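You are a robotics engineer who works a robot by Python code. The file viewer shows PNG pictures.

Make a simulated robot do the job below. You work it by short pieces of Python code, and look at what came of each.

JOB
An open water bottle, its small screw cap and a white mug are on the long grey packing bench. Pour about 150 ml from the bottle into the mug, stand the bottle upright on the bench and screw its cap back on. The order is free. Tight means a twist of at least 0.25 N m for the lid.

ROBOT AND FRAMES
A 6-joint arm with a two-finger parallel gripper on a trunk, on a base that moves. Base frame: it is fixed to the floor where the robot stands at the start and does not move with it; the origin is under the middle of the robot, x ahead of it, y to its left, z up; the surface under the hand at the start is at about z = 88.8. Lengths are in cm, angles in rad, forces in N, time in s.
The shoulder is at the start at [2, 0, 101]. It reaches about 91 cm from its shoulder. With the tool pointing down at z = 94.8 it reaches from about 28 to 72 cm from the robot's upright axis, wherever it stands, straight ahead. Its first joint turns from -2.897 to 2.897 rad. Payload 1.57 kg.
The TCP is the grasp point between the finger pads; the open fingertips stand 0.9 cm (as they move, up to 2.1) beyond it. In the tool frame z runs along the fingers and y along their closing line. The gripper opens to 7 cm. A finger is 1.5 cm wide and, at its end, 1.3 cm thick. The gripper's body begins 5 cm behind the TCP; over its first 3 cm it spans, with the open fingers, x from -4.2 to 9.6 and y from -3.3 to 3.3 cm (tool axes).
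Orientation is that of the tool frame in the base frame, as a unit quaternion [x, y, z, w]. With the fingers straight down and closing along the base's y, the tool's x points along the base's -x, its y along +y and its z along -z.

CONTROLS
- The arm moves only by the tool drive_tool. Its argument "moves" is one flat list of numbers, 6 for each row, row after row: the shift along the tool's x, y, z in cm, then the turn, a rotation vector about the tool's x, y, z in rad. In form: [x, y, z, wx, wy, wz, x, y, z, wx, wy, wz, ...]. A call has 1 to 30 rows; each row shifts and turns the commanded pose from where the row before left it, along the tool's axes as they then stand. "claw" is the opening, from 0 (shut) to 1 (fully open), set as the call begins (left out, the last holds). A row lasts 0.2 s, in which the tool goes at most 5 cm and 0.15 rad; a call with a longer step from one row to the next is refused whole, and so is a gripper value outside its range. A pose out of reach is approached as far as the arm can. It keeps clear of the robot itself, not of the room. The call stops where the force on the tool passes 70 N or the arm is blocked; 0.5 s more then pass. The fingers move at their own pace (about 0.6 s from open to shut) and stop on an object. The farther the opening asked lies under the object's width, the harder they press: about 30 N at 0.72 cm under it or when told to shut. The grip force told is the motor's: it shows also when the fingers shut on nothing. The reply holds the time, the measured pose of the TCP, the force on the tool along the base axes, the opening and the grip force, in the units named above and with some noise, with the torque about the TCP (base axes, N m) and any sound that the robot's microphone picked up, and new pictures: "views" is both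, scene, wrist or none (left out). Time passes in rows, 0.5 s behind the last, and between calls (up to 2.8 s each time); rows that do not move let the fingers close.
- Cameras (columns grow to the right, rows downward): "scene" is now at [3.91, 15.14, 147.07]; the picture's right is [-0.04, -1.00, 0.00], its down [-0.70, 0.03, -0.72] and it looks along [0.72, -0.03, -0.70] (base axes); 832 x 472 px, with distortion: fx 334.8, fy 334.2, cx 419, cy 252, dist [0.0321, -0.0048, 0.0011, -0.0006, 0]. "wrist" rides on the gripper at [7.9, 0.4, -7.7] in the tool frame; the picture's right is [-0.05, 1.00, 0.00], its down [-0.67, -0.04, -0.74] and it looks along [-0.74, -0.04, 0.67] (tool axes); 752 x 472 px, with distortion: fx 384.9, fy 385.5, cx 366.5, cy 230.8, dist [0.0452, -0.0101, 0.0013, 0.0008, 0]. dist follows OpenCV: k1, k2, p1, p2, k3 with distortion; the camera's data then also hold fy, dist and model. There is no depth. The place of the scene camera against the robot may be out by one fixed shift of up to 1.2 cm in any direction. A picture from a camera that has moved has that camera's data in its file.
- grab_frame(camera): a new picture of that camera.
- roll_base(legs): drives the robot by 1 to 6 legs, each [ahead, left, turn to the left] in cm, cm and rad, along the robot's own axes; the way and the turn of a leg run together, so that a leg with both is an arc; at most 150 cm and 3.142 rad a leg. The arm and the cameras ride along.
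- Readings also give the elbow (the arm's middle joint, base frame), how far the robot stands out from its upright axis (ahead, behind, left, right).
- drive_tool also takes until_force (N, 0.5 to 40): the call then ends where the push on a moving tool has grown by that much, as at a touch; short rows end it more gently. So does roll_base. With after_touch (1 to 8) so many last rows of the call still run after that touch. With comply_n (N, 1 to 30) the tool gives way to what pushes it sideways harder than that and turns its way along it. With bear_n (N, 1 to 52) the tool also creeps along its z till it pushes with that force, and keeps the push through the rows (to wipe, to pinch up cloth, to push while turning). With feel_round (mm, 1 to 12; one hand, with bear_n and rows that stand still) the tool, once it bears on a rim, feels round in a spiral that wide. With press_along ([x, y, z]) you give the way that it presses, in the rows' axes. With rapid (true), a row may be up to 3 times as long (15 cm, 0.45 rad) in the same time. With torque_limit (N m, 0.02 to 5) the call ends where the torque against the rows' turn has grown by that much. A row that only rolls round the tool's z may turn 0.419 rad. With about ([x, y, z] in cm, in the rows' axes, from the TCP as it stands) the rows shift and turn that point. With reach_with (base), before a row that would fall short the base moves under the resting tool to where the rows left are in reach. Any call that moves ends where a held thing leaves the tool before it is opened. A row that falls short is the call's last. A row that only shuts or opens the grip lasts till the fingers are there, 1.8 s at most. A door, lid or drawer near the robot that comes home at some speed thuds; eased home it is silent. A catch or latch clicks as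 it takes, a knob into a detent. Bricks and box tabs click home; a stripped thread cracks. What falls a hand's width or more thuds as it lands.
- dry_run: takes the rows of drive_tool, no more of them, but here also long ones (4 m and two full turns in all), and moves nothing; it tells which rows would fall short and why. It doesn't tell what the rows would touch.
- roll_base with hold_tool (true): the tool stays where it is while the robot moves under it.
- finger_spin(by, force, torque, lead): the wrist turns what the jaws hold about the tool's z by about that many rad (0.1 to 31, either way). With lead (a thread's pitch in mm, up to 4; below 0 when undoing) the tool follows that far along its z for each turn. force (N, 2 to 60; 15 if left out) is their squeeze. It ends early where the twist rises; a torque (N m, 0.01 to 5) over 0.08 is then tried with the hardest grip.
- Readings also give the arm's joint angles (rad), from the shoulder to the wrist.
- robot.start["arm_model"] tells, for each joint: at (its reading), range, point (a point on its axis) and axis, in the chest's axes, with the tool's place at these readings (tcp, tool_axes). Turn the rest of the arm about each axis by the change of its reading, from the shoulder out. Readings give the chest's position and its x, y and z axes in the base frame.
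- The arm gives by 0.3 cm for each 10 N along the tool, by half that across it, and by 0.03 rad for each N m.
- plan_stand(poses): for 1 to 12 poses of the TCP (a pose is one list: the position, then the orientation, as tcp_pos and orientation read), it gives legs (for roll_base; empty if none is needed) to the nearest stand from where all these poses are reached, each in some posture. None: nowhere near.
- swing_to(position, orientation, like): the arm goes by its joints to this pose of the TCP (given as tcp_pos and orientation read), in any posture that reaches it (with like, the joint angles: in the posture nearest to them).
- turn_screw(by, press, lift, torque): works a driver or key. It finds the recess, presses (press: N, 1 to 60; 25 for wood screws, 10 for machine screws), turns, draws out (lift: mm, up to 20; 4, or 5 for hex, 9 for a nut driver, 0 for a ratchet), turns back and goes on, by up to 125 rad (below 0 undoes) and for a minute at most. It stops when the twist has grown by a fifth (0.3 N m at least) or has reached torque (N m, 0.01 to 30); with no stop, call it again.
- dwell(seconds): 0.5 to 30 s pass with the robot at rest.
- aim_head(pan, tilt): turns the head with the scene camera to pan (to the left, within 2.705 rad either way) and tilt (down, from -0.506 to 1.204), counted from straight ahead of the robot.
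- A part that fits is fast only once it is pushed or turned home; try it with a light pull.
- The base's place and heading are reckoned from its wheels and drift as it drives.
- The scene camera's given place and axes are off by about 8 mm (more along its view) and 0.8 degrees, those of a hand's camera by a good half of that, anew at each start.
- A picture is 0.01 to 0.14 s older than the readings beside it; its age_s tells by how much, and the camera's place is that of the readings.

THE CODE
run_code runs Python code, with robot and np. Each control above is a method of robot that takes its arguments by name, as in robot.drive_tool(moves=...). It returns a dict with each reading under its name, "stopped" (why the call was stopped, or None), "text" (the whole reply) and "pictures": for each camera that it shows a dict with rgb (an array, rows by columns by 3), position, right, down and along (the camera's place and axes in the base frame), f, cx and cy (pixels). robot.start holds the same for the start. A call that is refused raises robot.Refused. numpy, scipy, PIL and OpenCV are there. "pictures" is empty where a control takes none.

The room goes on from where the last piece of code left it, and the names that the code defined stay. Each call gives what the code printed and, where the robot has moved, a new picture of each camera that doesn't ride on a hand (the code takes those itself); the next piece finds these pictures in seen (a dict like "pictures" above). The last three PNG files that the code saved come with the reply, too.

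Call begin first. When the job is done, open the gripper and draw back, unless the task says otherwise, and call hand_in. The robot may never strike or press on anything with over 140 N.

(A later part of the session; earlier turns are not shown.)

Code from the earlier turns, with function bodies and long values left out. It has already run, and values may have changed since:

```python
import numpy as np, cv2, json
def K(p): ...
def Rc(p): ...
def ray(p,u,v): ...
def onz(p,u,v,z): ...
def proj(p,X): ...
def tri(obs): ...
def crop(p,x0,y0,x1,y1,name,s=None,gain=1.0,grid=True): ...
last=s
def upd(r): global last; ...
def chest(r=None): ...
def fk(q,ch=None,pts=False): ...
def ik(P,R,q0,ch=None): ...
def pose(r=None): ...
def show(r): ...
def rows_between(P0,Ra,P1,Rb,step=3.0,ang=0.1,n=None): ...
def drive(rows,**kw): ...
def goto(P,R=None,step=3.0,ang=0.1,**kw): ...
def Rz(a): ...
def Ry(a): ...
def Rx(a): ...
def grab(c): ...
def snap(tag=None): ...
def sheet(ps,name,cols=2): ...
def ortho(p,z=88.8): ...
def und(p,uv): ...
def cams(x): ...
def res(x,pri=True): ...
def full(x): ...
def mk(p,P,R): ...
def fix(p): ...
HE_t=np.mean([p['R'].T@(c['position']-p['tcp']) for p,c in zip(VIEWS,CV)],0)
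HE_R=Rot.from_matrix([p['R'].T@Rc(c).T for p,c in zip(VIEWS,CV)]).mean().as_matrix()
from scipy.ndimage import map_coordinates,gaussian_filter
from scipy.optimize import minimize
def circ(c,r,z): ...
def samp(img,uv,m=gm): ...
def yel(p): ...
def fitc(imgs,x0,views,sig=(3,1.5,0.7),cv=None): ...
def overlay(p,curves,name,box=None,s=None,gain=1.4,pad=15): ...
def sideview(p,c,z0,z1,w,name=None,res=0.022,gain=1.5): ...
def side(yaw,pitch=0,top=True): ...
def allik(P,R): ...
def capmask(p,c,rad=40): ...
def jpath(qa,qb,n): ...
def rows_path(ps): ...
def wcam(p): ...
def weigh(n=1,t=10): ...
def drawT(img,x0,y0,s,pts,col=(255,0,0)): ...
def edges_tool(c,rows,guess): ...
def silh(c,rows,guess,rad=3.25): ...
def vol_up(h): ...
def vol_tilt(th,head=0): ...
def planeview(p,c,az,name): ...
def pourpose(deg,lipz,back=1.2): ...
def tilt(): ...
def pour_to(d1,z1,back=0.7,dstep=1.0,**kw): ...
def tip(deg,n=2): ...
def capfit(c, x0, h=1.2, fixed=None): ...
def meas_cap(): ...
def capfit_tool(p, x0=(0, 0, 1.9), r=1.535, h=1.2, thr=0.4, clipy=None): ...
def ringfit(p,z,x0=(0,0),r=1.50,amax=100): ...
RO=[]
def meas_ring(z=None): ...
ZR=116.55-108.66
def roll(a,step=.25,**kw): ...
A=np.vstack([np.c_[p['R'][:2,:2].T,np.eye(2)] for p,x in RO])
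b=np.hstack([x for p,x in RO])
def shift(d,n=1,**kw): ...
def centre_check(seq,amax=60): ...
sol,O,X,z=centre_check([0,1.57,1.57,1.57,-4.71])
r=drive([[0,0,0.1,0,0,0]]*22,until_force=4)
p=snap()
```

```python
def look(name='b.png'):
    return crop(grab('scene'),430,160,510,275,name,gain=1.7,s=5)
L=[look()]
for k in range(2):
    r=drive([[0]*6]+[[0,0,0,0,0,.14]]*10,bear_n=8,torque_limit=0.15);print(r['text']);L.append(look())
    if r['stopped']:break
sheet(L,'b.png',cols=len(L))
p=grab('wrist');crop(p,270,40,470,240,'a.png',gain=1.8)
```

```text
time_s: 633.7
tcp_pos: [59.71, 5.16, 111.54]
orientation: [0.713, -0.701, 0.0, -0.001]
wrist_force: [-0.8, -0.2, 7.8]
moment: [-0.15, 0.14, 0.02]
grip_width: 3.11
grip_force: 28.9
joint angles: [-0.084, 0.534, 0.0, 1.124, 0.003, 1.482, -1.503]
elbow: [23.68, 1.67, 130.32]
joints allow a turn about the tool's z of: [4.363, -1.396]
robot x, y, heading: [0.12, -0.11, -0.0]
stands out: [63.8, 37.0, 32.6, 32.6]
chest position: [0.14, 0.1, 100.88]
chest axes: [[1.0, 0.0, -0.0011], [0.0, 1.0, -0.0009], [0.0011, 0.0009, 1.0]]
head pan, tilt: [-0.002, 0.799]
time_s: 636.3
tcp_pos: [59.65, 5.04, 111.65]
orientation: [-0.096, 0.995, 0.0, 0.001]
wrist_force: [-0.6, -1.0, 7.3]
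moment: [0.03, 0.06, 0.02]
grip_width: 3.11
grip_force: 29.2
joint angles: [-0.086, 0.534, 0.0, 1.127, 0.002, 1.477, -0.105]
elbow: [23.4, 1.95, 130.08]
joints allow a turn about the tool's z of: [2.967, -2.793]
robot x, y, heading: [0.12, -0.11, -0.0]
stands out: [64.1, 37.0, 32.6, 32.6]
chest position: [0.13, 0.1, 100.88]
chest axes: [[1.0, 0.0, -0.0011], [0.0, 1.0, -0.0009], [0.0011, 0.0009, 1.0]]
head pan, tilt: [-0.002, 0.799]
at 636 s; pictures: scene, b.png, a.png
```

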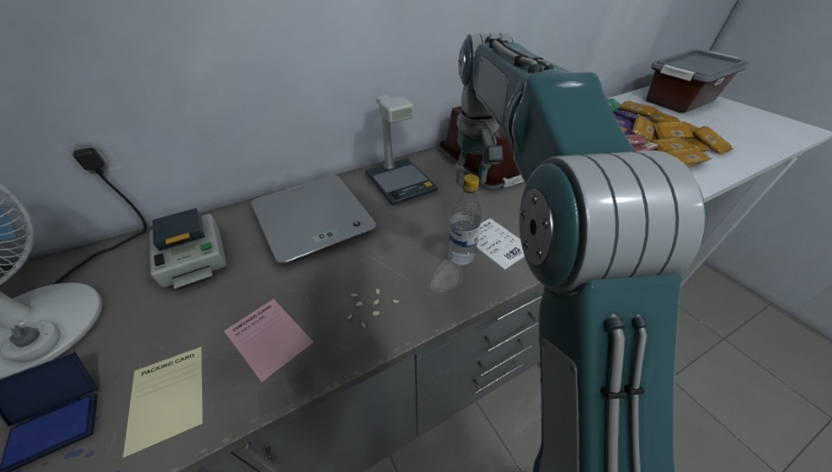

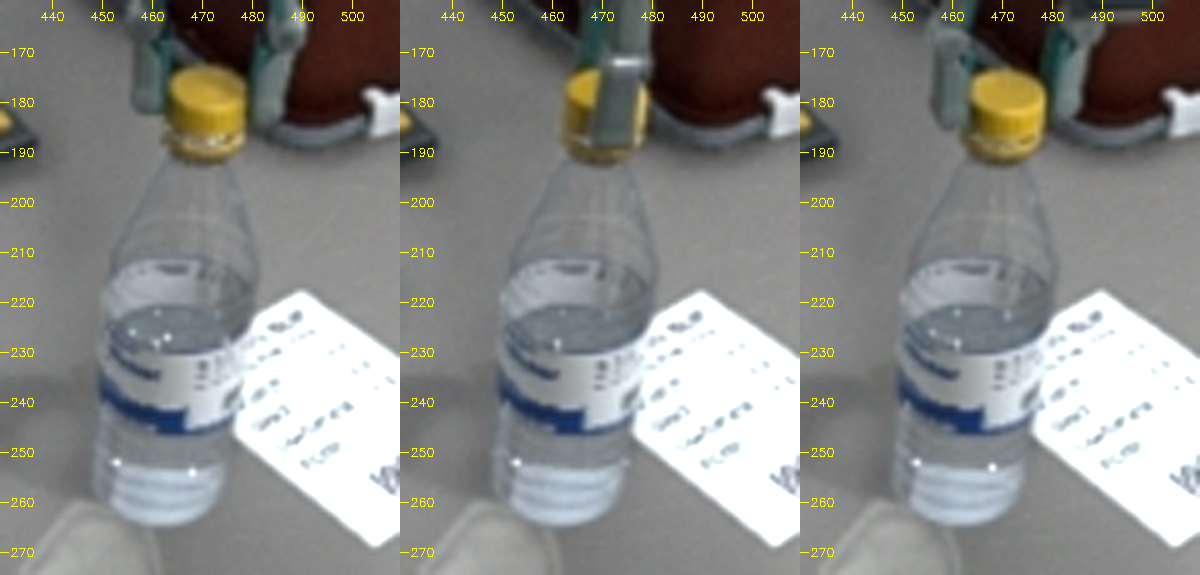

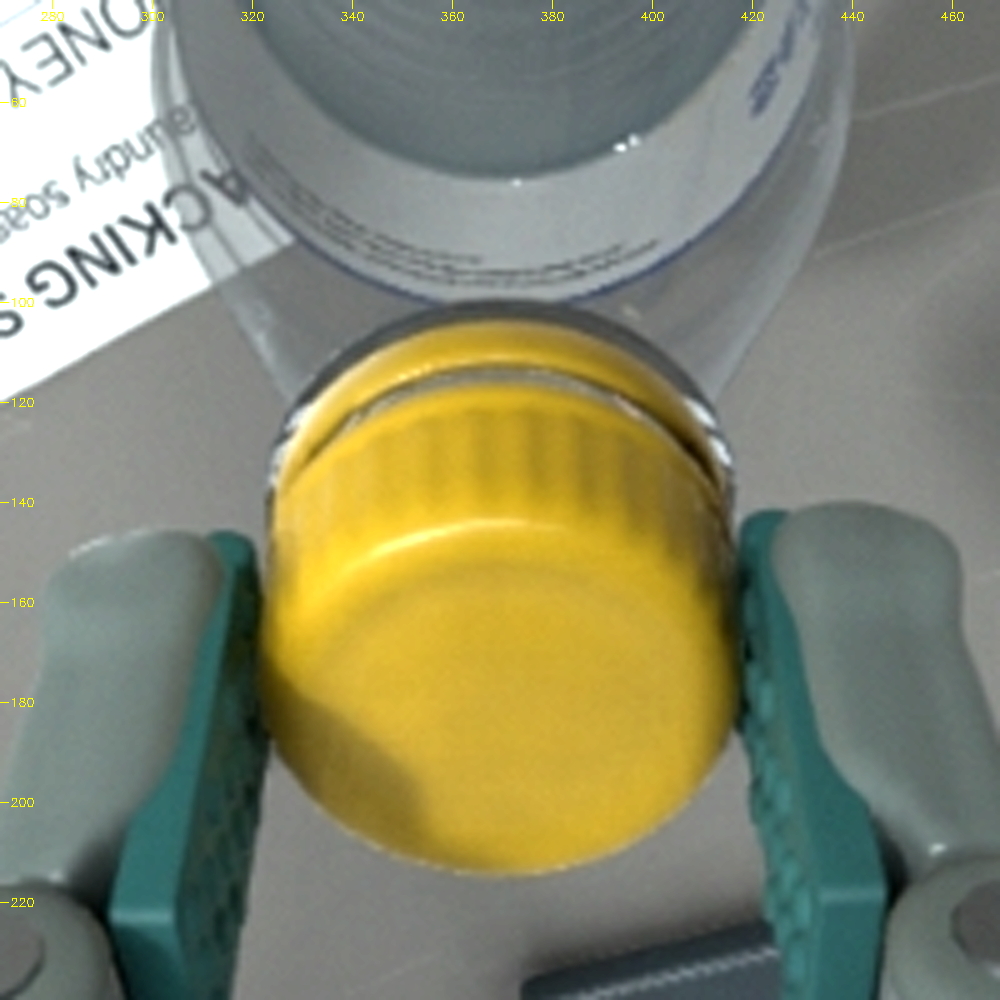

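```python
L=[look()];W=[]
for k in range(3):
    r=drive([[0]*6]+[[0,0,0,0,0,.1]]*10,bear_n=10,torque_limit=0.12);show(r);L.append(look())
    W.append(crop(grab('wrist'),300,80,440,230,'a.png',gain=1.6,s=4))
    if r['stopped']:break
sheet(L,'b.png',cols=len(L));sheet(W,'a.png',cols=len(W))
```

```text
{'time_s': 638.9, 'tcp_pos': [59.73, 5.1, 111.51], 'orientation': [0.392, 0.92, 0.0, 0.002], 'wrist_force': [-0.6, 0.5, 11.2], 'moment': [0.01, 0.14, 0.05], 'grip_width': 3.11, 'grip_force': 28.6, 'joint angles': [-0.087, 0.532, 0.0, 1.131, 0.0, 1.473, 0.895], 'stopped': None}
{'time_s': 641.9, 'tcp_pos': [59.76, 4.91, 111.33], 'orientation': [0.787, 0.618, 0.001, 0.002], 'wrist_force': [-0.3, -1.1, 11.7], 'moment': [-0.02, 0.17, 0.1], 'grip_width': 3.11, 'grip_force': 29.2, 'joint angles': [-0.086, 0.536, 0.0, 1.129, 0.0, 1.473, 1.895], 'stopped': None}
{'time_s': 644.5, 'tcp_pos': [59.77, 4.91, 111.33], 'orientation': [0.987, 0.164, 0.001, 0.0], 'wrist_force': [0.6, -0.7, 9.4], 'moment': [0.03, 0.07, 0.16], 'grip_width': 3.11, 'grip_force': 29.1, 'joint angles': [-0.086, 0.536, 0.0, 1.127, -0.002, 1.475, 2.897], 'stopped': None}
at 644 s; pictures: scene, b.png, a.png
```

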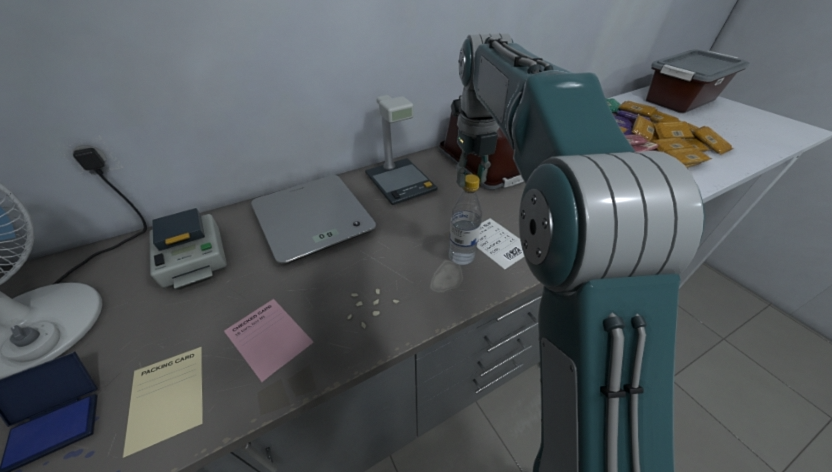

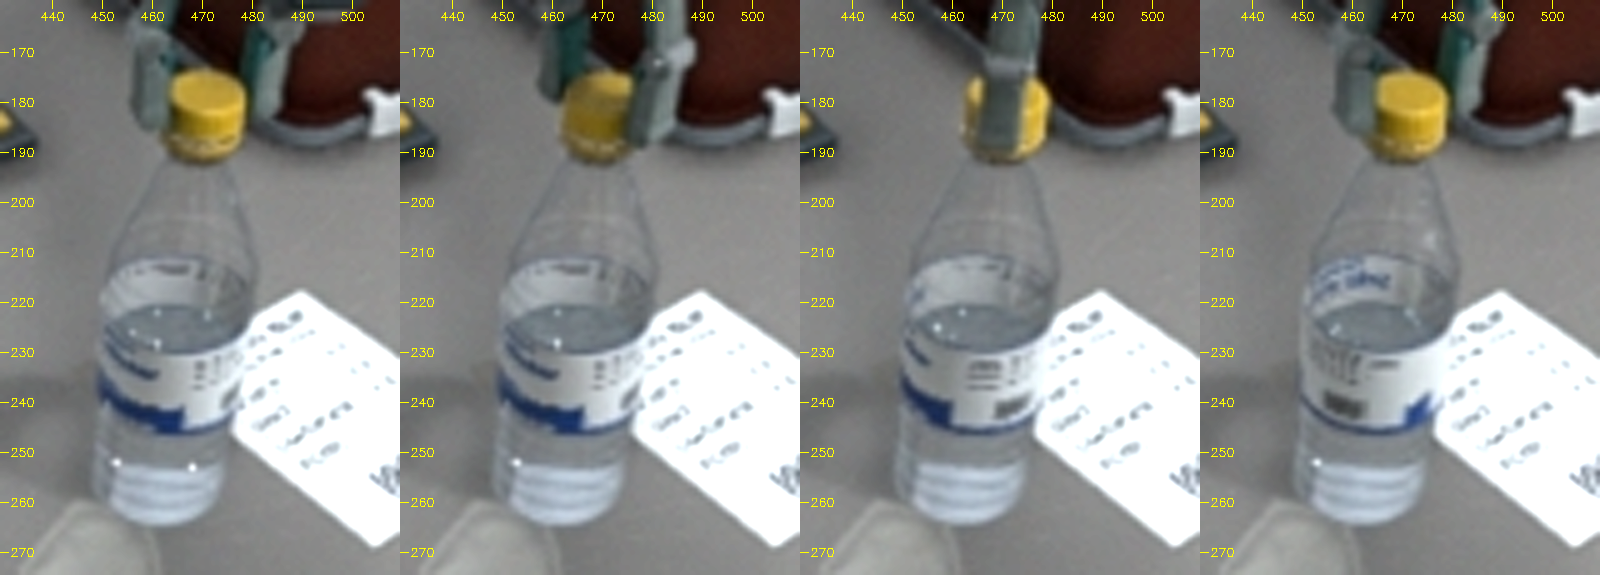

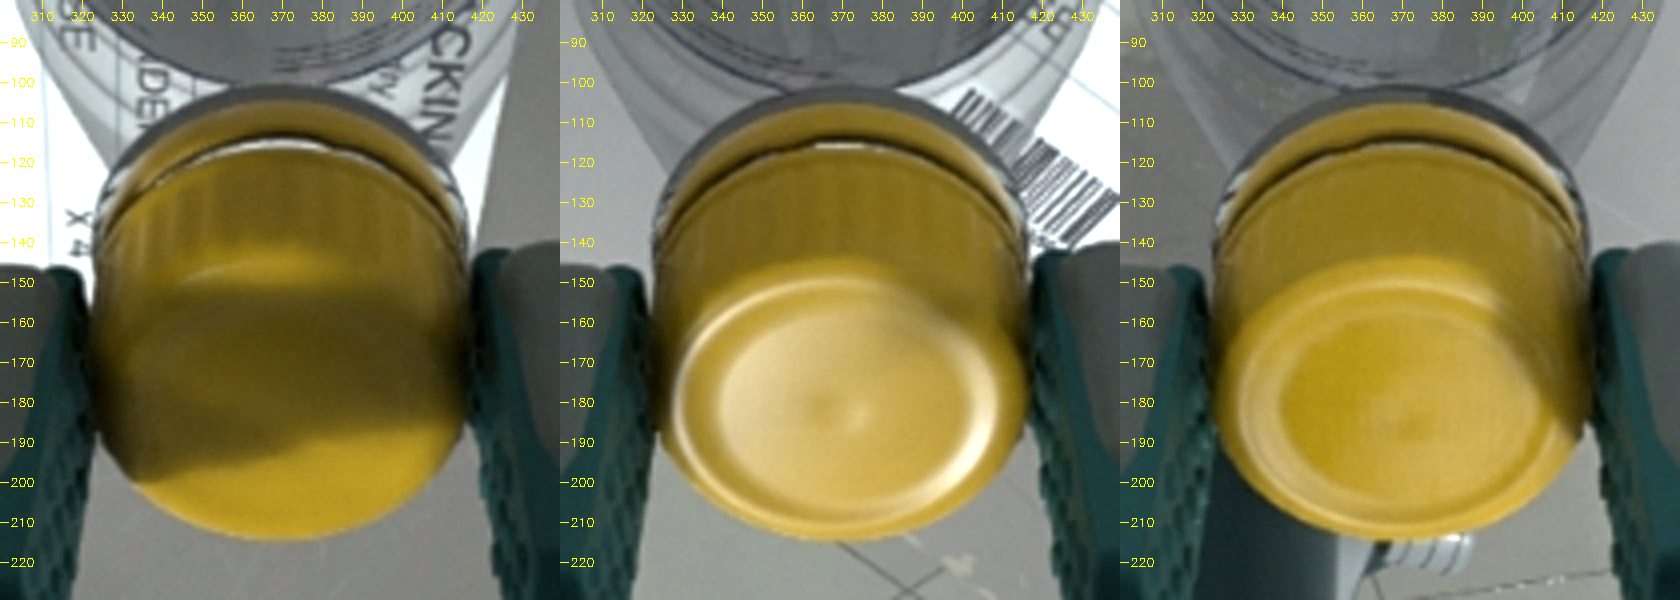

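```python
print(weigh(1,2))
for k in range(6):
    f=upd(robot.dwell(seconds=1.5))['mean force'];print(f,last['tcp_pos'],last['moment'])
    if f[2]<1.0:break
    drive([[0,0,-float(min(.15,max(.03,f[2]*.018))),0,0,0],[0]*6])
L=[look()]
r=roll(-1.5,step=.1);show(r);L.append(look())
print(weigh(1,2))
sheet(L,'b.png',cols=len(L));crop(grab('wrist'),300,80,440,230,'a.png',gain=1.6,s=4)
```

```text
mean forces [[-0.4, -0.07, 9.3]]
[-0.4  -0.07  9.3 ]
[-0.34, 0.0, 9.05] [59.77, 4.91, 111.33] [0.01, 0.02, 0.02]
[0.65, 0.04, 6.54] [59.74, 4.91, 111.33] [0.02, 0.0, 0.01]
[0.64, -0.41, 4.76] [59.72, 4.94, 111.33] [-0.01, -0.05, 0.0]
[0.34, -0.25, 2.42] [59.75, 4.92, 111.33] [0.03, -0.02, -0.04]
[0.32, -0.3, 2.86] [59.75, 4.92, 111.33] [-0.02, 0.01, -0.01]
[0.21, -0.36, -0.77] [59.75, 4.95, 111.33] [-0.03, 0.02, -0.02]
{'time_s': 661.5, 'tcp_pos': [59.8, 4.95, 111.34], 'orientation': [0.609, 0.793, 0.0, -0.001], 'wrist_force': [0.3, -0.4, -2.5], 'moment': [0.0, 0.04, -0.01], 'grip_width': 3.11, 'grip_force': 28.6, 'joint angles': [-0.086, 0.532, 0.0, 1.131, 0.002, 1.475, 1.395], 'stopped': None}
mean forces [[-0.26, 0.17, -2.52]]
[-0.26  0.17 -2.52]
at 664 s; pictures: scene, b.png, a.png
```

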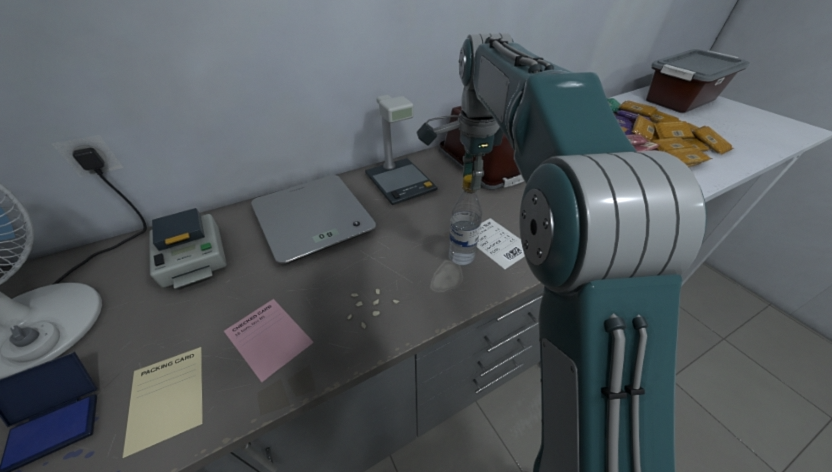

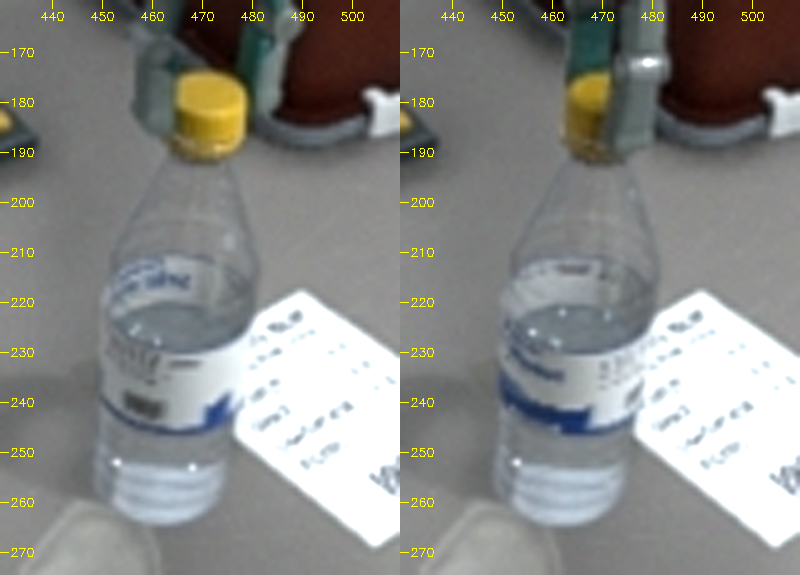

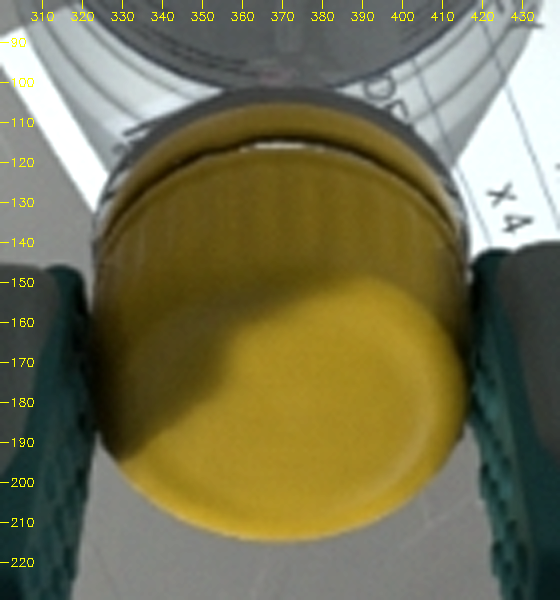

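```python
W=[]
for bn in(20,32):
    r=drive([[0]*6]*8,bear_n=bn);show(r);print(r.get('mean force'))
    p=grab('wrist');print(capfit_tool(p,(0,0,2.2),clipy=35)[0]);W.append(crop(p,300,80,440,230,'a.png',gain=1.6,s=4))
    if r['stopped'] or np.hypot(*r['wrist_force'][:2])>4:break
sheet(W,'a.png');_=look()
```

```text
{'time_s': 665.3, 'tcp_pos': [59.63, 5.08, 111.36], 'orientation': [0.61, 0.792, 0.003, 0.002], 'wrist_force': [1.4, 0.3, 20.5], 'moment': [-0.01, 0.17, 0.01], 'grip_width': 3.11, 'grip_force': 28.8, 'joint angles': [-0.086, 0.532, 0.0, 1.136, 0.002, 1.468, 1.398], 'stopped': None}
[0.55, 0.23, 17.15]
[0.766 0.084 1.477]
{'time_s': 667.1, 'tcp_pos': [59.62, 5.08, 111.34], 'orientation': [0.61, 0.792, 0.007, 0.006], 'wrist_force': [1.2, 0.6, 31.1], 'moment': [0.0, 0.02, -0.03], 'grip_width': 3.11, 'grip_force': 29.3, 'joint angles': [-0.086, 0.527, 0.0, 1.145, 0.002, 1.452, 1.398], 'stopped': None}
[1.52, 0.54, 29.83]
[0.771 0.079 1.452]
at 667 s; pictures: scene, a.png, b.png
```

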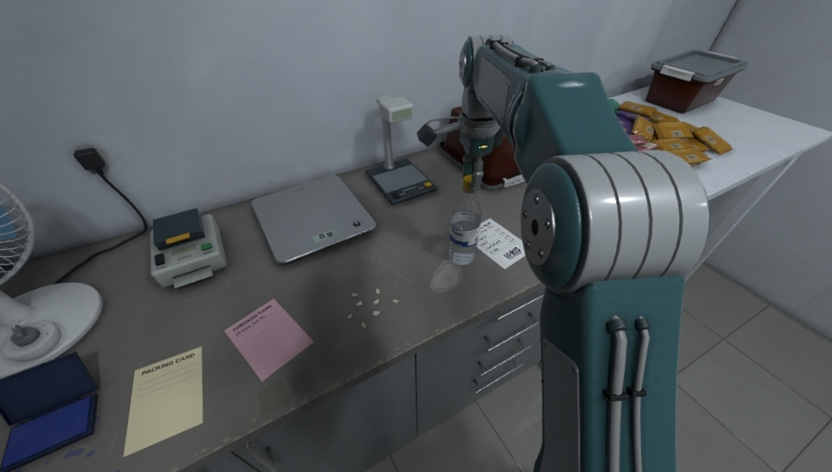

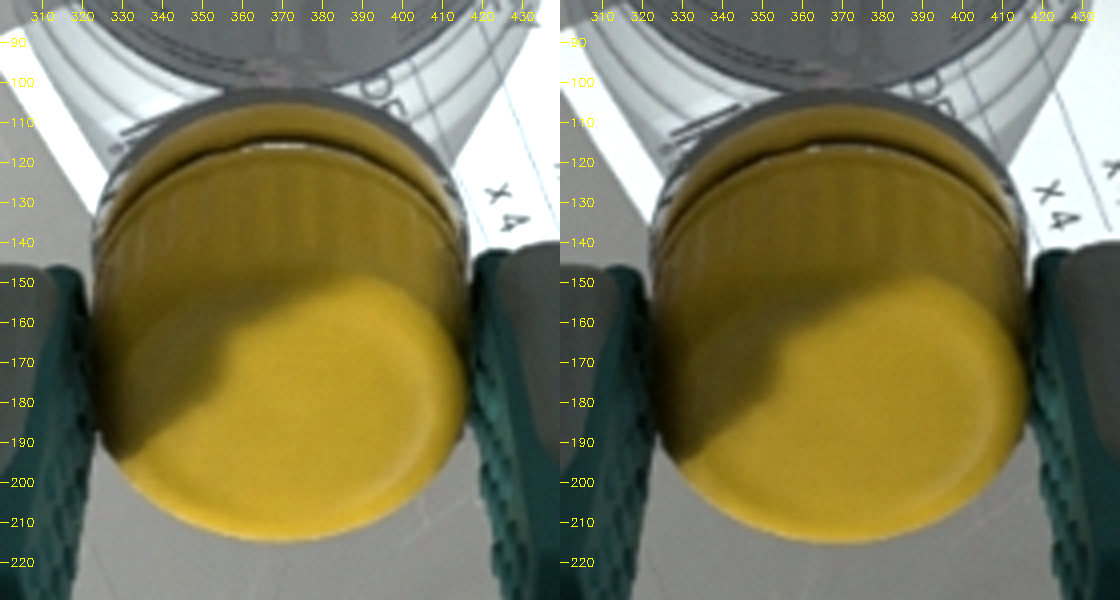

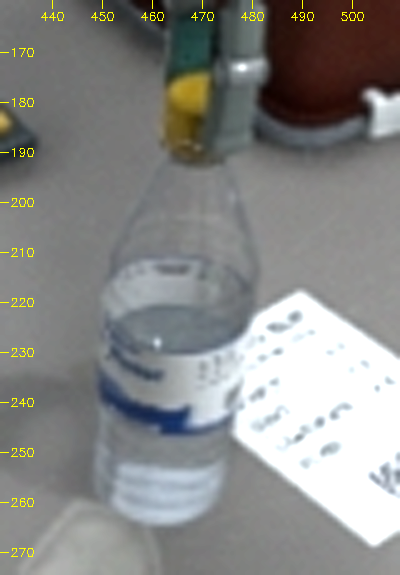

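```python
L=[look()];W=[crop(grab('wrist'),280,20,460,230,'a.png',gain=1.6,s=4)]
r=drive([[0]*6]*2+[[0,0,0,0,0,.03]]*20,bear_n=33,torque_limit=0.33);print(r['text'])
L.append(look());W.append(crop(grab('wrist'),280,20,460,230,'a.png',gain=1.6,s=4))
sheet(L,'b.png');sheet(W,'a.png')
```

```text
time_s: 675.4
tcp_pos: [59.72, 4.91, 109.72]
orientation: [0.814, 0.58, 0.007, 0.004]
wrist_force: [1.1, 0.2, 29.4]
moment: [-0.01, 0.08, 0.22]
grip_width: 3.11
grip_force: 28.1
joint angles: [-0.086, 0.529, 0.0, 1.187, 0.002, 1.41, 1.988]
elbow: [23.44, 2.17, 130.21]
joints allow a turn about the tool's z of: [0.873, -4.887]
robot x, y, heading: [0.12, -0.11, -0.0]
stands out: [64.6, 37.0, 32.6, 32.6]
chest position: [-0.01, 0.11, 100.97]
chest axes: [[1.0, 0.0, 0.0001], [0.0, 1.0, -0.0007], [-0.0001, 0.0007, 1.0]]
head pan, tilt: [-0.002, 0.799]
at 675 s; pictures: scene, b.png, a.png
```

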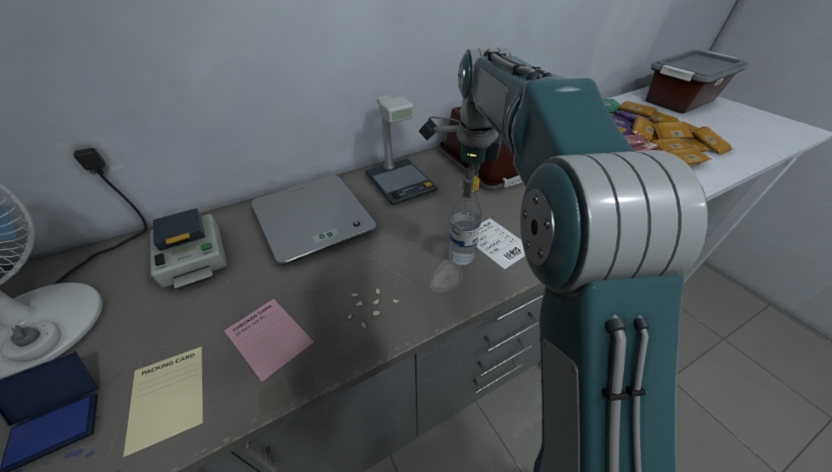

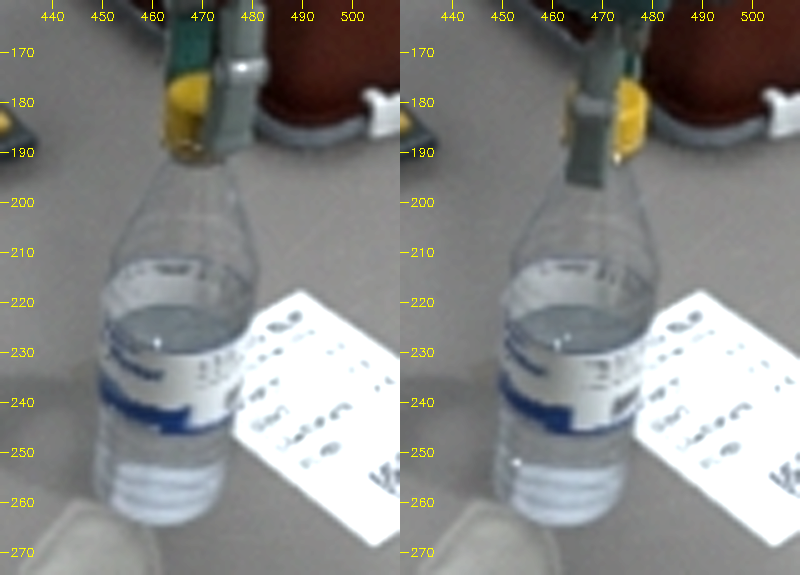

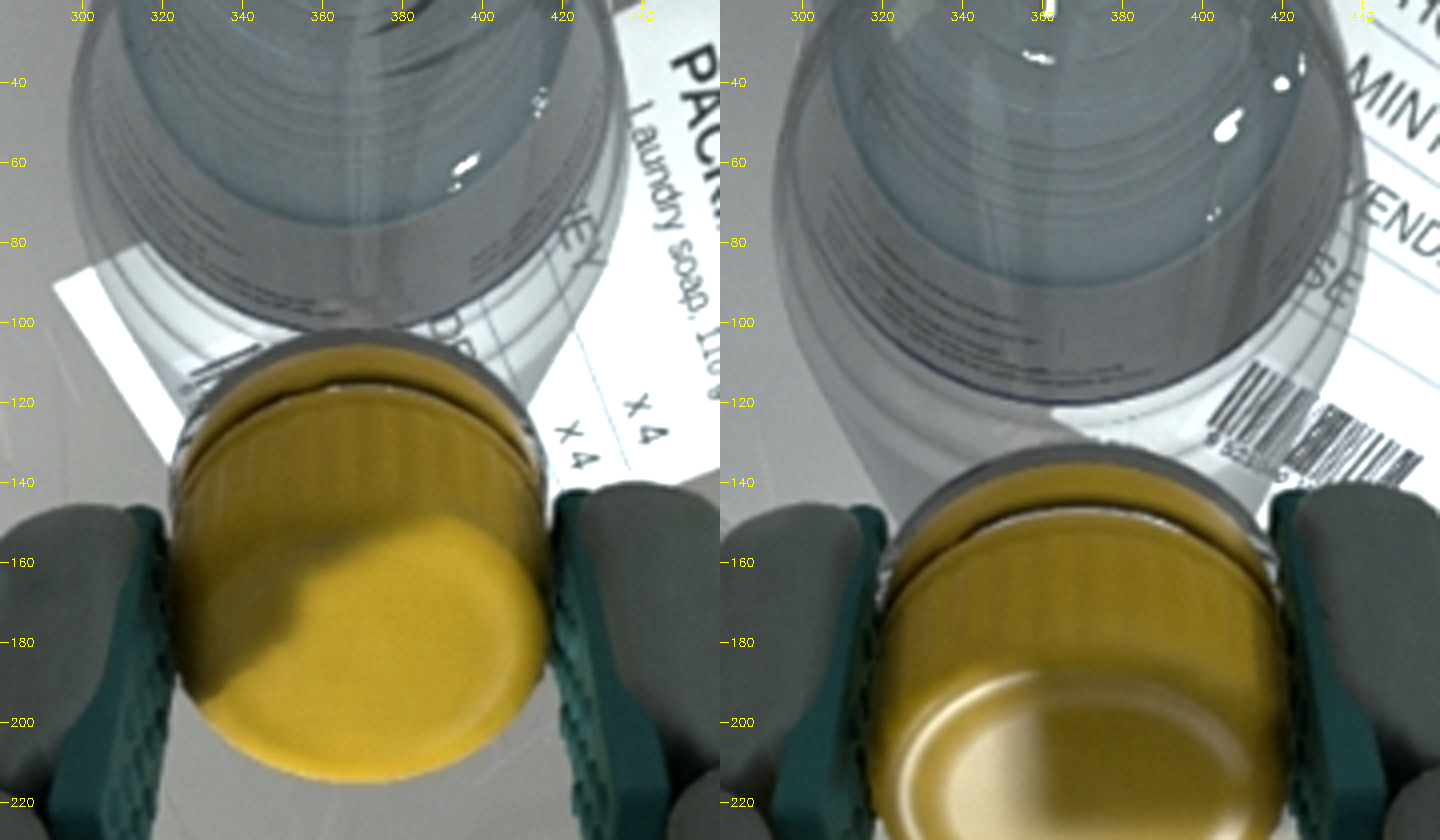

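```python
def relieve(th=1.5):
    for k in range(10):
        f=upd(robot.dwell(seconds=1.0))['mean force'];print(f,last['tcp_pos'],last['moment'])
        if f[2]<th:break
        drive([[0,0,-float(min(.2,max(.02,f[2]*.011))),0,0,0]]*2+[[0]*6])
relieve()
r=drive([[0]*6]*3,claw=0.62);show(r)
P,R=pose();r=shift([0,0,112.9-P[2]],6);show(r)
p=snap();crop(p,280,20,460,230,'a.png',gain=1.6,s=5);_=look()
```

```text
[0.89, -0.02, 29.21] [59.71, 4.91, 109.72] [0.0, 0.05, 0.13]
[0.14, 0.18, 21.73] [59.73, 4.91, 109.72] [0.01, 0.02, 0.05]
[-0.42, 0.37, 14.4] [59.75, 4.91, 109.72] [0.01, -0.04, 0.04]
[-0.89, -0.13, 8.79] [59.63, 5.02, 109.79] [0.0, -0.1, 0.03]
[-0.19, -0.13, 4.84] [59.65, 5.01, 109.79] [-0.02, -0.11, 0.0]
[0.16, -0.01, 2.88] [59.66, 5.01, 109.8] [-0.02, -0.1, -0.02]
[-0.02, 0.13, 2.73] [59.66, 5.0, 109.8] [0.02, -0.13, 0.01]
[-0.06, 0.01, 1.74] [59.67, 5.0, 109.8] [-0.04, -0.1, -0.01]
[0.13, 0.25, -0.69] [59.86, 5.03, 109.76] [-0.02, -0.1, 0.0]
{'time_s': 691.1, 'tcp_pos': [59.59, 4.92, 109.82], 'orientation': [0.817, 0.577, 0.001, 0.001], 'wrist_force': [0.0, 0.2, 0.2], 'moment': [0.01, -0.01, -0.02], 'grip_width': 4.39, 'grip_force': 0.0, 'joint angles': [-0.086, 0.531, 0.0, 1.178, 0.0, 1.428, 1.997], 'stopped': None}
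{'time_s': 692.6, 'tcp_pos': [59.73, 4.93, 112.86], 'orientation': [0.817, 0.577, 0.001, 0.001], 'wrist_force': [0.3, 0.2, 0.8], 'moment': [0.02, -0.01, 0.0], 'grip_width': 4.39, 'grip_force': 0.1, 'joint angles': [-0.084, 0.534, 0.0, 1.089, 0.0, 1.513, 1.997], 'stopped': None}
at 693 s; pictures: scene, a.png, b.png
```

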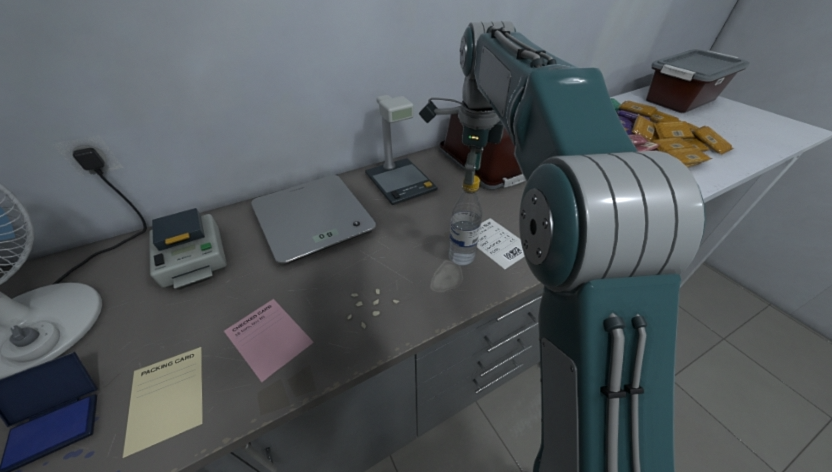

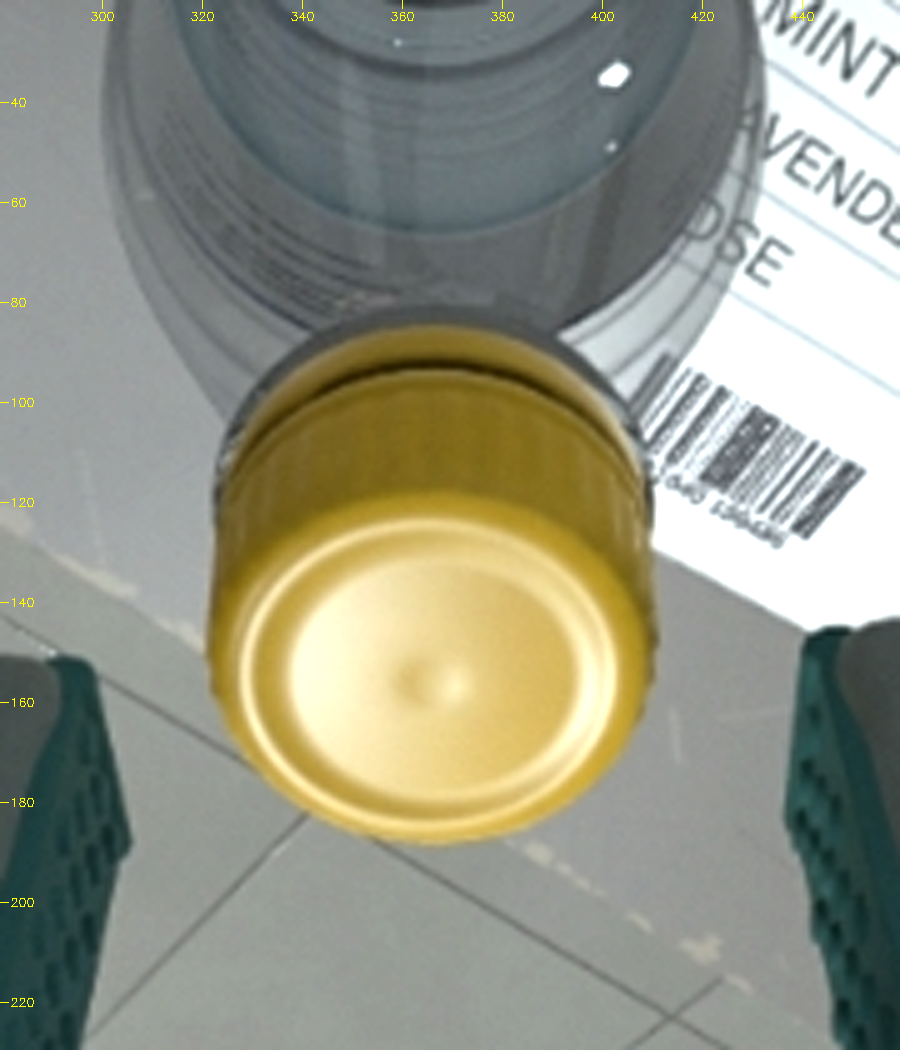

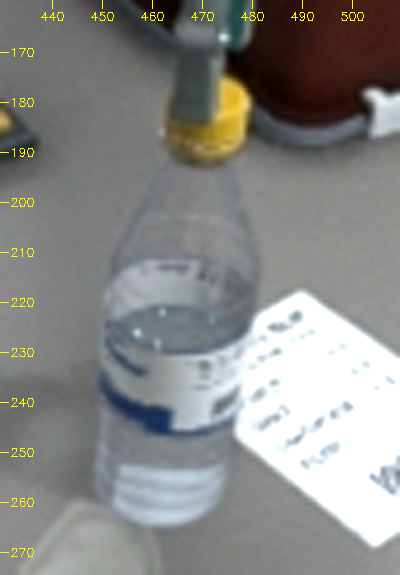

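```python
def topfit(p,ztop,x0=(0,0),r=1.50):
    # far silhouette of the cap's top edge, subpixel, in the tool frame
    c=mk(p,HE_t,HE_R);Y=gaussian_filter(yel(p),.8);th=np.radians(np.linspace(110,250,70));x=np.array(x0,float)
    for d in(.2,.08,.04):
        def f(x):
            v=[]
            for rr_ in(r-d,r+d):
                uv=proj(c,np.c_[x[0]+rr_*np.cos(th),x[1]+rr_*np.sin(th),np.full(len(th),ztop)]);v.append(map_coordinates(Y,[uv[:,1],uv[:,0]],order=1))
            return -(v[0]-v[1]).mean()
        x=minimize(f,x,method='Nelder-Mead',options=dict(initial_simplex=np.vstack([x,x+np.eye(2)*.08]),xatol=.002)).x
    return x
def cap_centre(seq):
    O=[]
    for a in seq:
        if a: roll(a)
        O.append(snap())
    z=np.mean([p['tcp'][2] for p in O])-110.27
    X=[topfit(p,z,r=1.53) for p in O]
    for p,x in zip(O,X): print(p['q'][6],x,p['tcp'],p['R'][:,2])
    A=np.vstack([np.c_[p['R'][:2,:2].T,np.eye(2)] for p in O]);b=np.hstack(X)
    sol=np.linalg.lstsq(A,b,rcond=None)[0];print('cap - axis',sol[:2],'bias',sol[2:],A@sol-b);return sol,O,X,z
sol,O,X,z=cap_centre([0,-1.5,-1.5,-1.5,2.2])
overlay(mk(O[-1],HE_t,HE_R),[circ(X[-1],1.53,z)],'a.png',pad=50)
```

```text
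1.997 [-0.095 -0.104] [ 59.74   4.93 112.84] [ 0.003 -0.    -1.   ]
0.499 [ 0.157 -0.   ] [ 59.74   4.94 112.87] [-0.    -0.002 -1.   ]
-0.998 [0.06  0.131] [ 59.71   4.93 112.86] [-0.002 -0.001 -1.   ]
-2.498 [0.03  0.059] [ 59.59   4.9  112.84] [ 0.002 -0.001 -1.   ]
-0.302 [0.069 0.028] [ 59.62   4.94 112.78] [ 0.  0. -1.]
cap - axis [-0.093 -0.012] bias [0.022 0.017] [ 0.075  0.038 -0.054 -0.031  0.016 -0.038 -0.081  0.017  0.044  0.013]
at 703 s; pictures: scene, a.png
```

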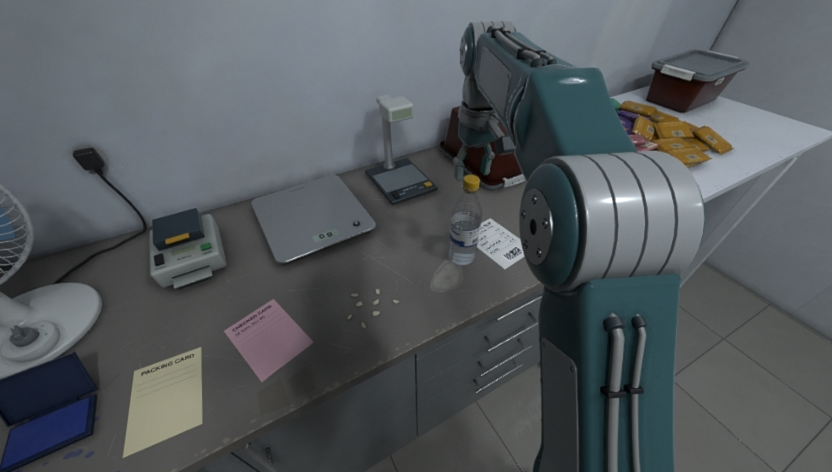

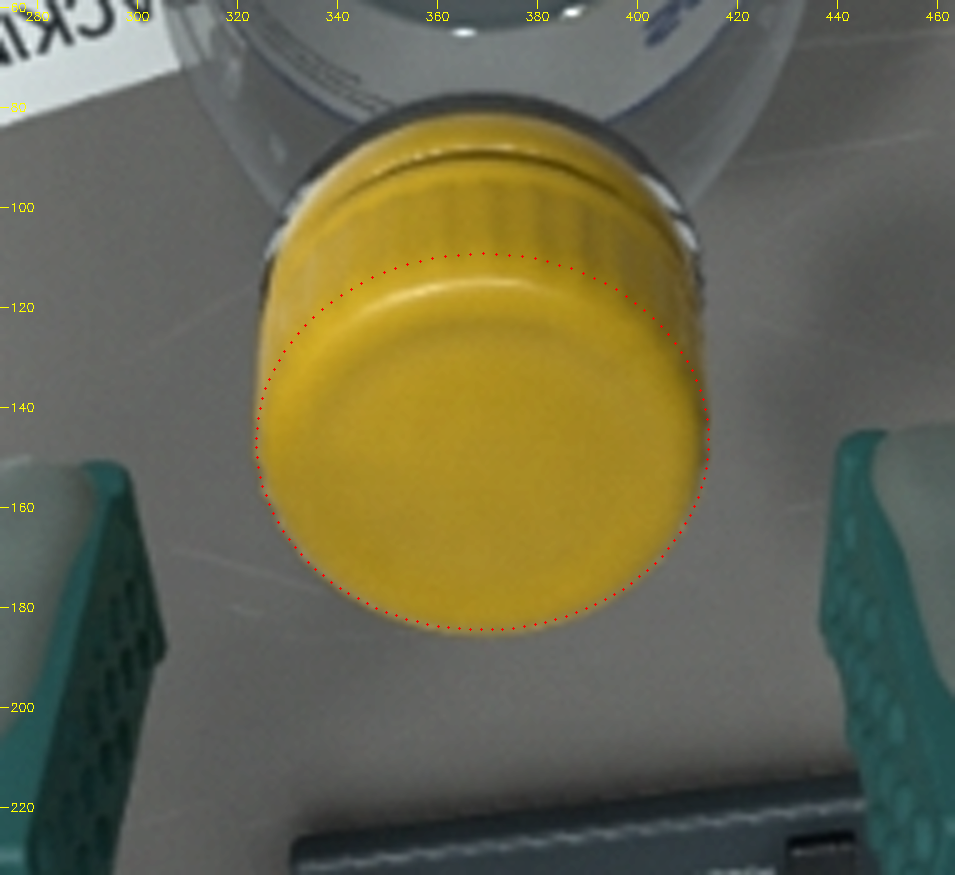

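```python
r=shift([0,0,0.3]);r=drive([[0]*6]*4,claw=0.315);show(r)
P,R=pose();ax=R.T@np.array([-np.sin(.085),np.cos(.085),0])
r=drive([np.r_[0,0,0,ax*.02]],about=[0,0,2.1]);p=snap();print(p['R'][:,2],topfit(p,p['tcp'][2]-110.27,r=1.53))
r=drive([[0,0,0.08,0,0,0]]*14,until_force=3);show(r)
W=[]
for bn in(10,25):
    r=drive([[0]*6]*8,bear_n=bn);show(r);print(r.get('mean force'),pose()[1][:,2])
    p=grab('wrist');W.append(crop(p,290,50,450,230,'a.png',gain=1.5,s=5))
    if r['stopped'] or np.hypot(*r['wrist_force'][:2])>3 or r['tcp_pos'][2]<112.0:break
sheet(W,'a.png');_=look()
```

```text
{'time_s': 705.2, 'tcp_pos': [59.67, 4.94, 113.12], 'orientation': [-0.192, 0.981, 0.0, -0.001], 'wrist_force': [-0.5, -0.4, 0.3], 'moment': [0.02, 0.01, 0.01], 'grip_width': 2.21, 'grip_force': 0.1, 'joint angles': [-0.086, 0.536, 0.0, 1.077, 0.002, 1.527, -0.302], 'stopped': None}
[-0.022 -0.002 -1.   ] [-0.02   0.031]
STOPPED stopped in row 11: the force on the tool changed by as much as was asked; the commanded pose now lies on the row's line, as far along as the tool got
{'time_s': 709.1, 'tcp_pos': [59.69, 5.08, 112.54], 'orientation': [-0.193, 0.981, 0.001, -0.011], 'wrist_force': [0.6, -0.4, -0.5], 'moment': [0.0, -0.02, -0.01], 'grip_width': 2.21, 'grip_force': 0.0, 'joint angles': [-0.084, 0.55, 0.0, 1.072, 0.003, 1.538, -0.302], 'stopped': "stopped in row 11: the force on the tool changed by as much as was asked; the commanded pose now lies on the row's line, as far along as the tool got"}
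{'time_s': 710.8, 'tcp_pos': [59.78, 5.01, 112.49], 'orientation': [-0.192, 0.981, 0.002, -0.007], 'wrist_force': [-1.6, 0.0, 11.6], 'moment': [0.01, -0.04, 0.01], 'grip_width': 2.23, 'grip_force': 1.4, 'joint angles': [-0.084, 0.55, 0.0, 1.077, 0.003, 1.529, -0.302], 'stopped': None}
[-0.17, 0.12, 9.25] [-0.015  0.001 -1.   ]
{'time_s': 712.6, 'tcp_pos': [59.62, 5.0, 112.47], 'orientation': [-0.192, 0.981, 0.001, -0.003], 'wrist_force': [2.3, 0.5, 25.8], 'moment': [-0.05, -0.06, -0.03], 'grip_width': 2.34, 'grip_force': 4.7, 'joint angles': [-0.084, 0.543, 0.0, 1.089, 0.003, 1.515, -0.302], 'stopped': None}
[2.17, 0.2, 23.13] [-0.006  0.001 -1.   ]
at 713 s; pictures: scene, a.png, b.png
```

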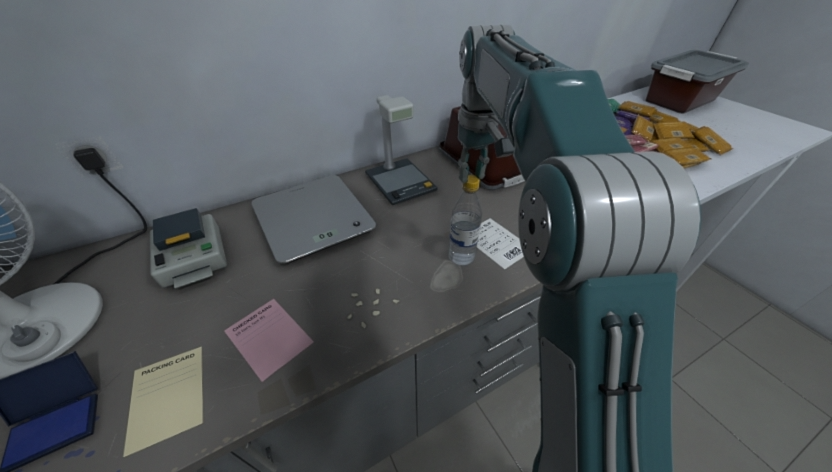

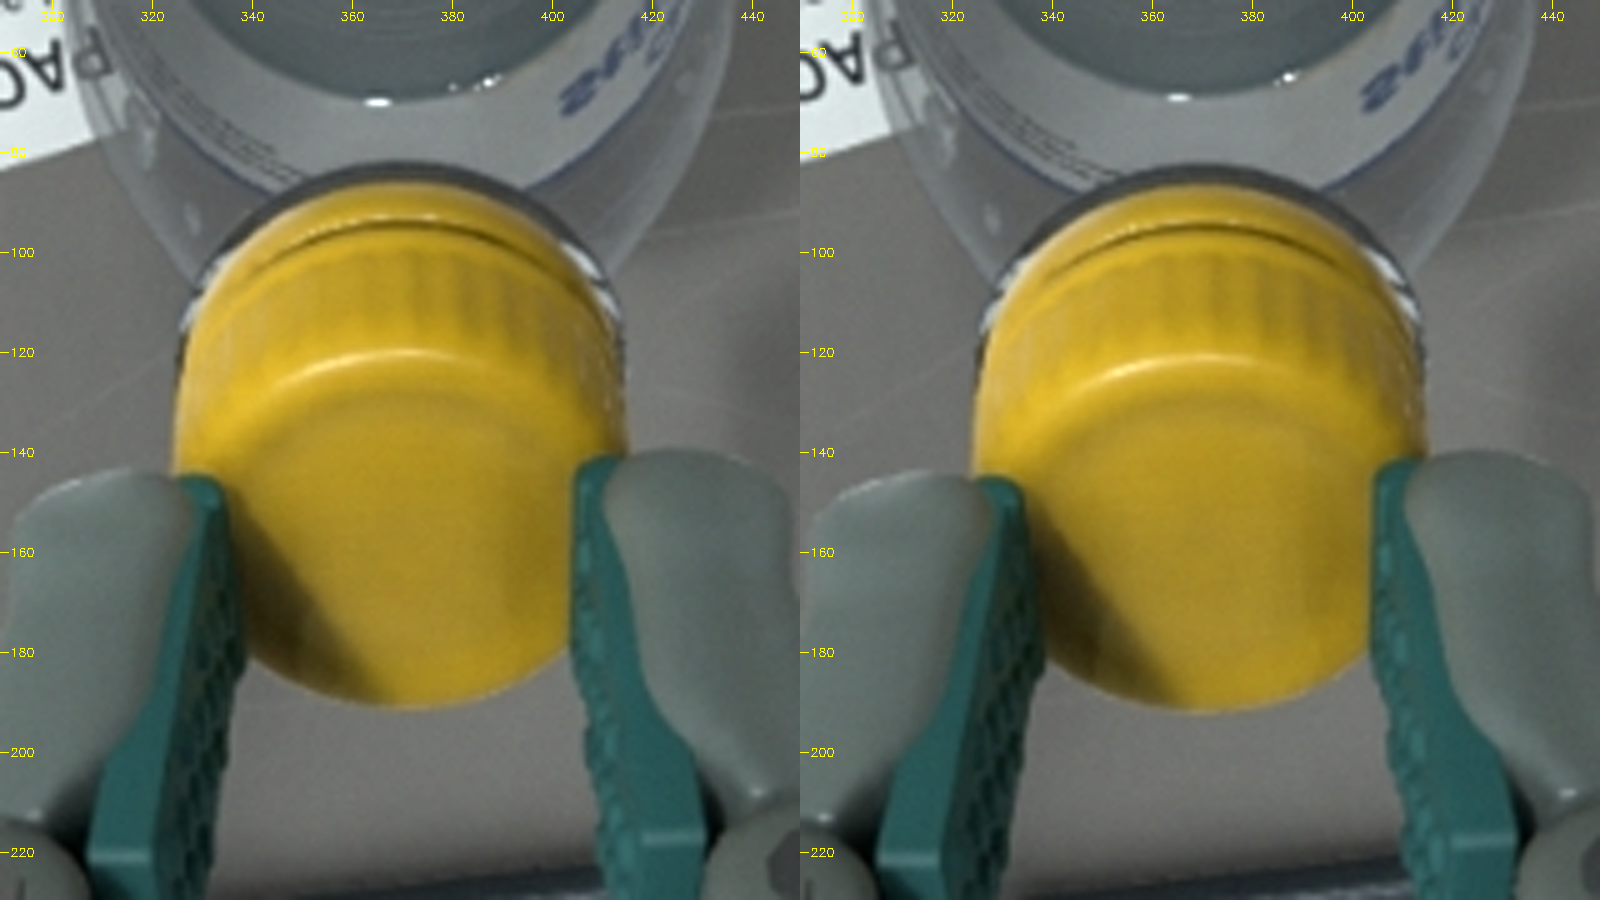

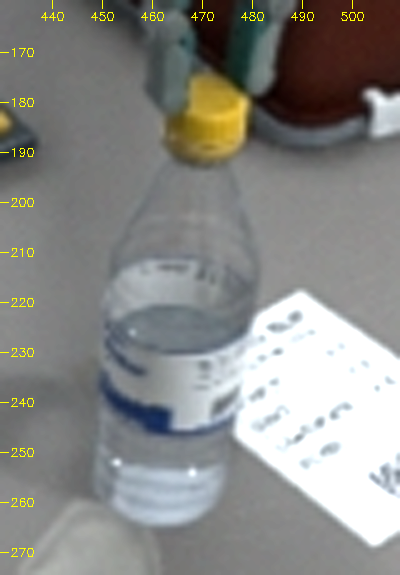

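```python
def press(bn,n=7,trim=True):
    f=np.array(last.get('mean force',last['wrist_force']));P,R=pose()
    d=np.r_[np.clip(f[:2]*0.018,-.07,.07),0] if trim else np.zeros(3)
    t=R.T@d;t[2]=0
    r=drive([np.r_[t,0,0,0]]+[[0]*6]*n,bear_n=bn);print(bn,d[:2],r['tcp_pos'],r['wrist_force'],r.get('mean force'),r['moment'],r['grip_width'],r['grip_force'],pose()[1][:,2]);return r
for bn in(25,35,35,46,46):
    r=press(bn)
    if r['stopped'] or np.hypot(*r['mean force'][:2])>0.1*bn or r['tcp_pos'][2]<112.1 or r['grip_width']>2.7:break
p=grab('wrist');Wp=crop(p,290,50,450,230,'a.png',gain=1.5,s=5);Lp=look()
```

```text
25 [0.039 0.004] [59.62, 5.0, 112.47] [1.9, 0.6, 25.2] [2.25, 0.42, 25.06] [0.01, -0.06, 0.0] 2.34 4.5 [-0.006  0.001 -1.   ]
35 [0.04  0.008] [59.63, 5.0, 112.44] [0.5, 0.3, 36.3] [0.3, 0.69, 34.13] [0.02, 0.05, 0.03] 2.41 8.1 [ 0.001  0.004 -1.   ]
35 [0.005 0.012] [59.63, 5.0, 112.44] [0.4, -0.1, 34.4] [0.35, 0.39, 34.74] [-0.01, 0.04, -0.01] 2.41 7.6 [-0.001  0.004 -1.   ]
46 [0.006 0.007] [59.59, 4.99, 112.42] [1.9, 1.0, 45.6] [1.25, 0.46, 45.33] [-0.01, -0.01, -0.01] 2.53 11.6 [ 0.007  0.004 -1.   ]
46 [0.022 0.008] [59.58, 4.99, 112.42] [1.9, 0.7, 45.0] [1.57, 0.61, 45.97] [0.0, 0.01, 0.0] 2.53 11.1 [ 0.007  0.004 -1.   ]
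at 722 s; pictures: scene, a.png, b.png
```

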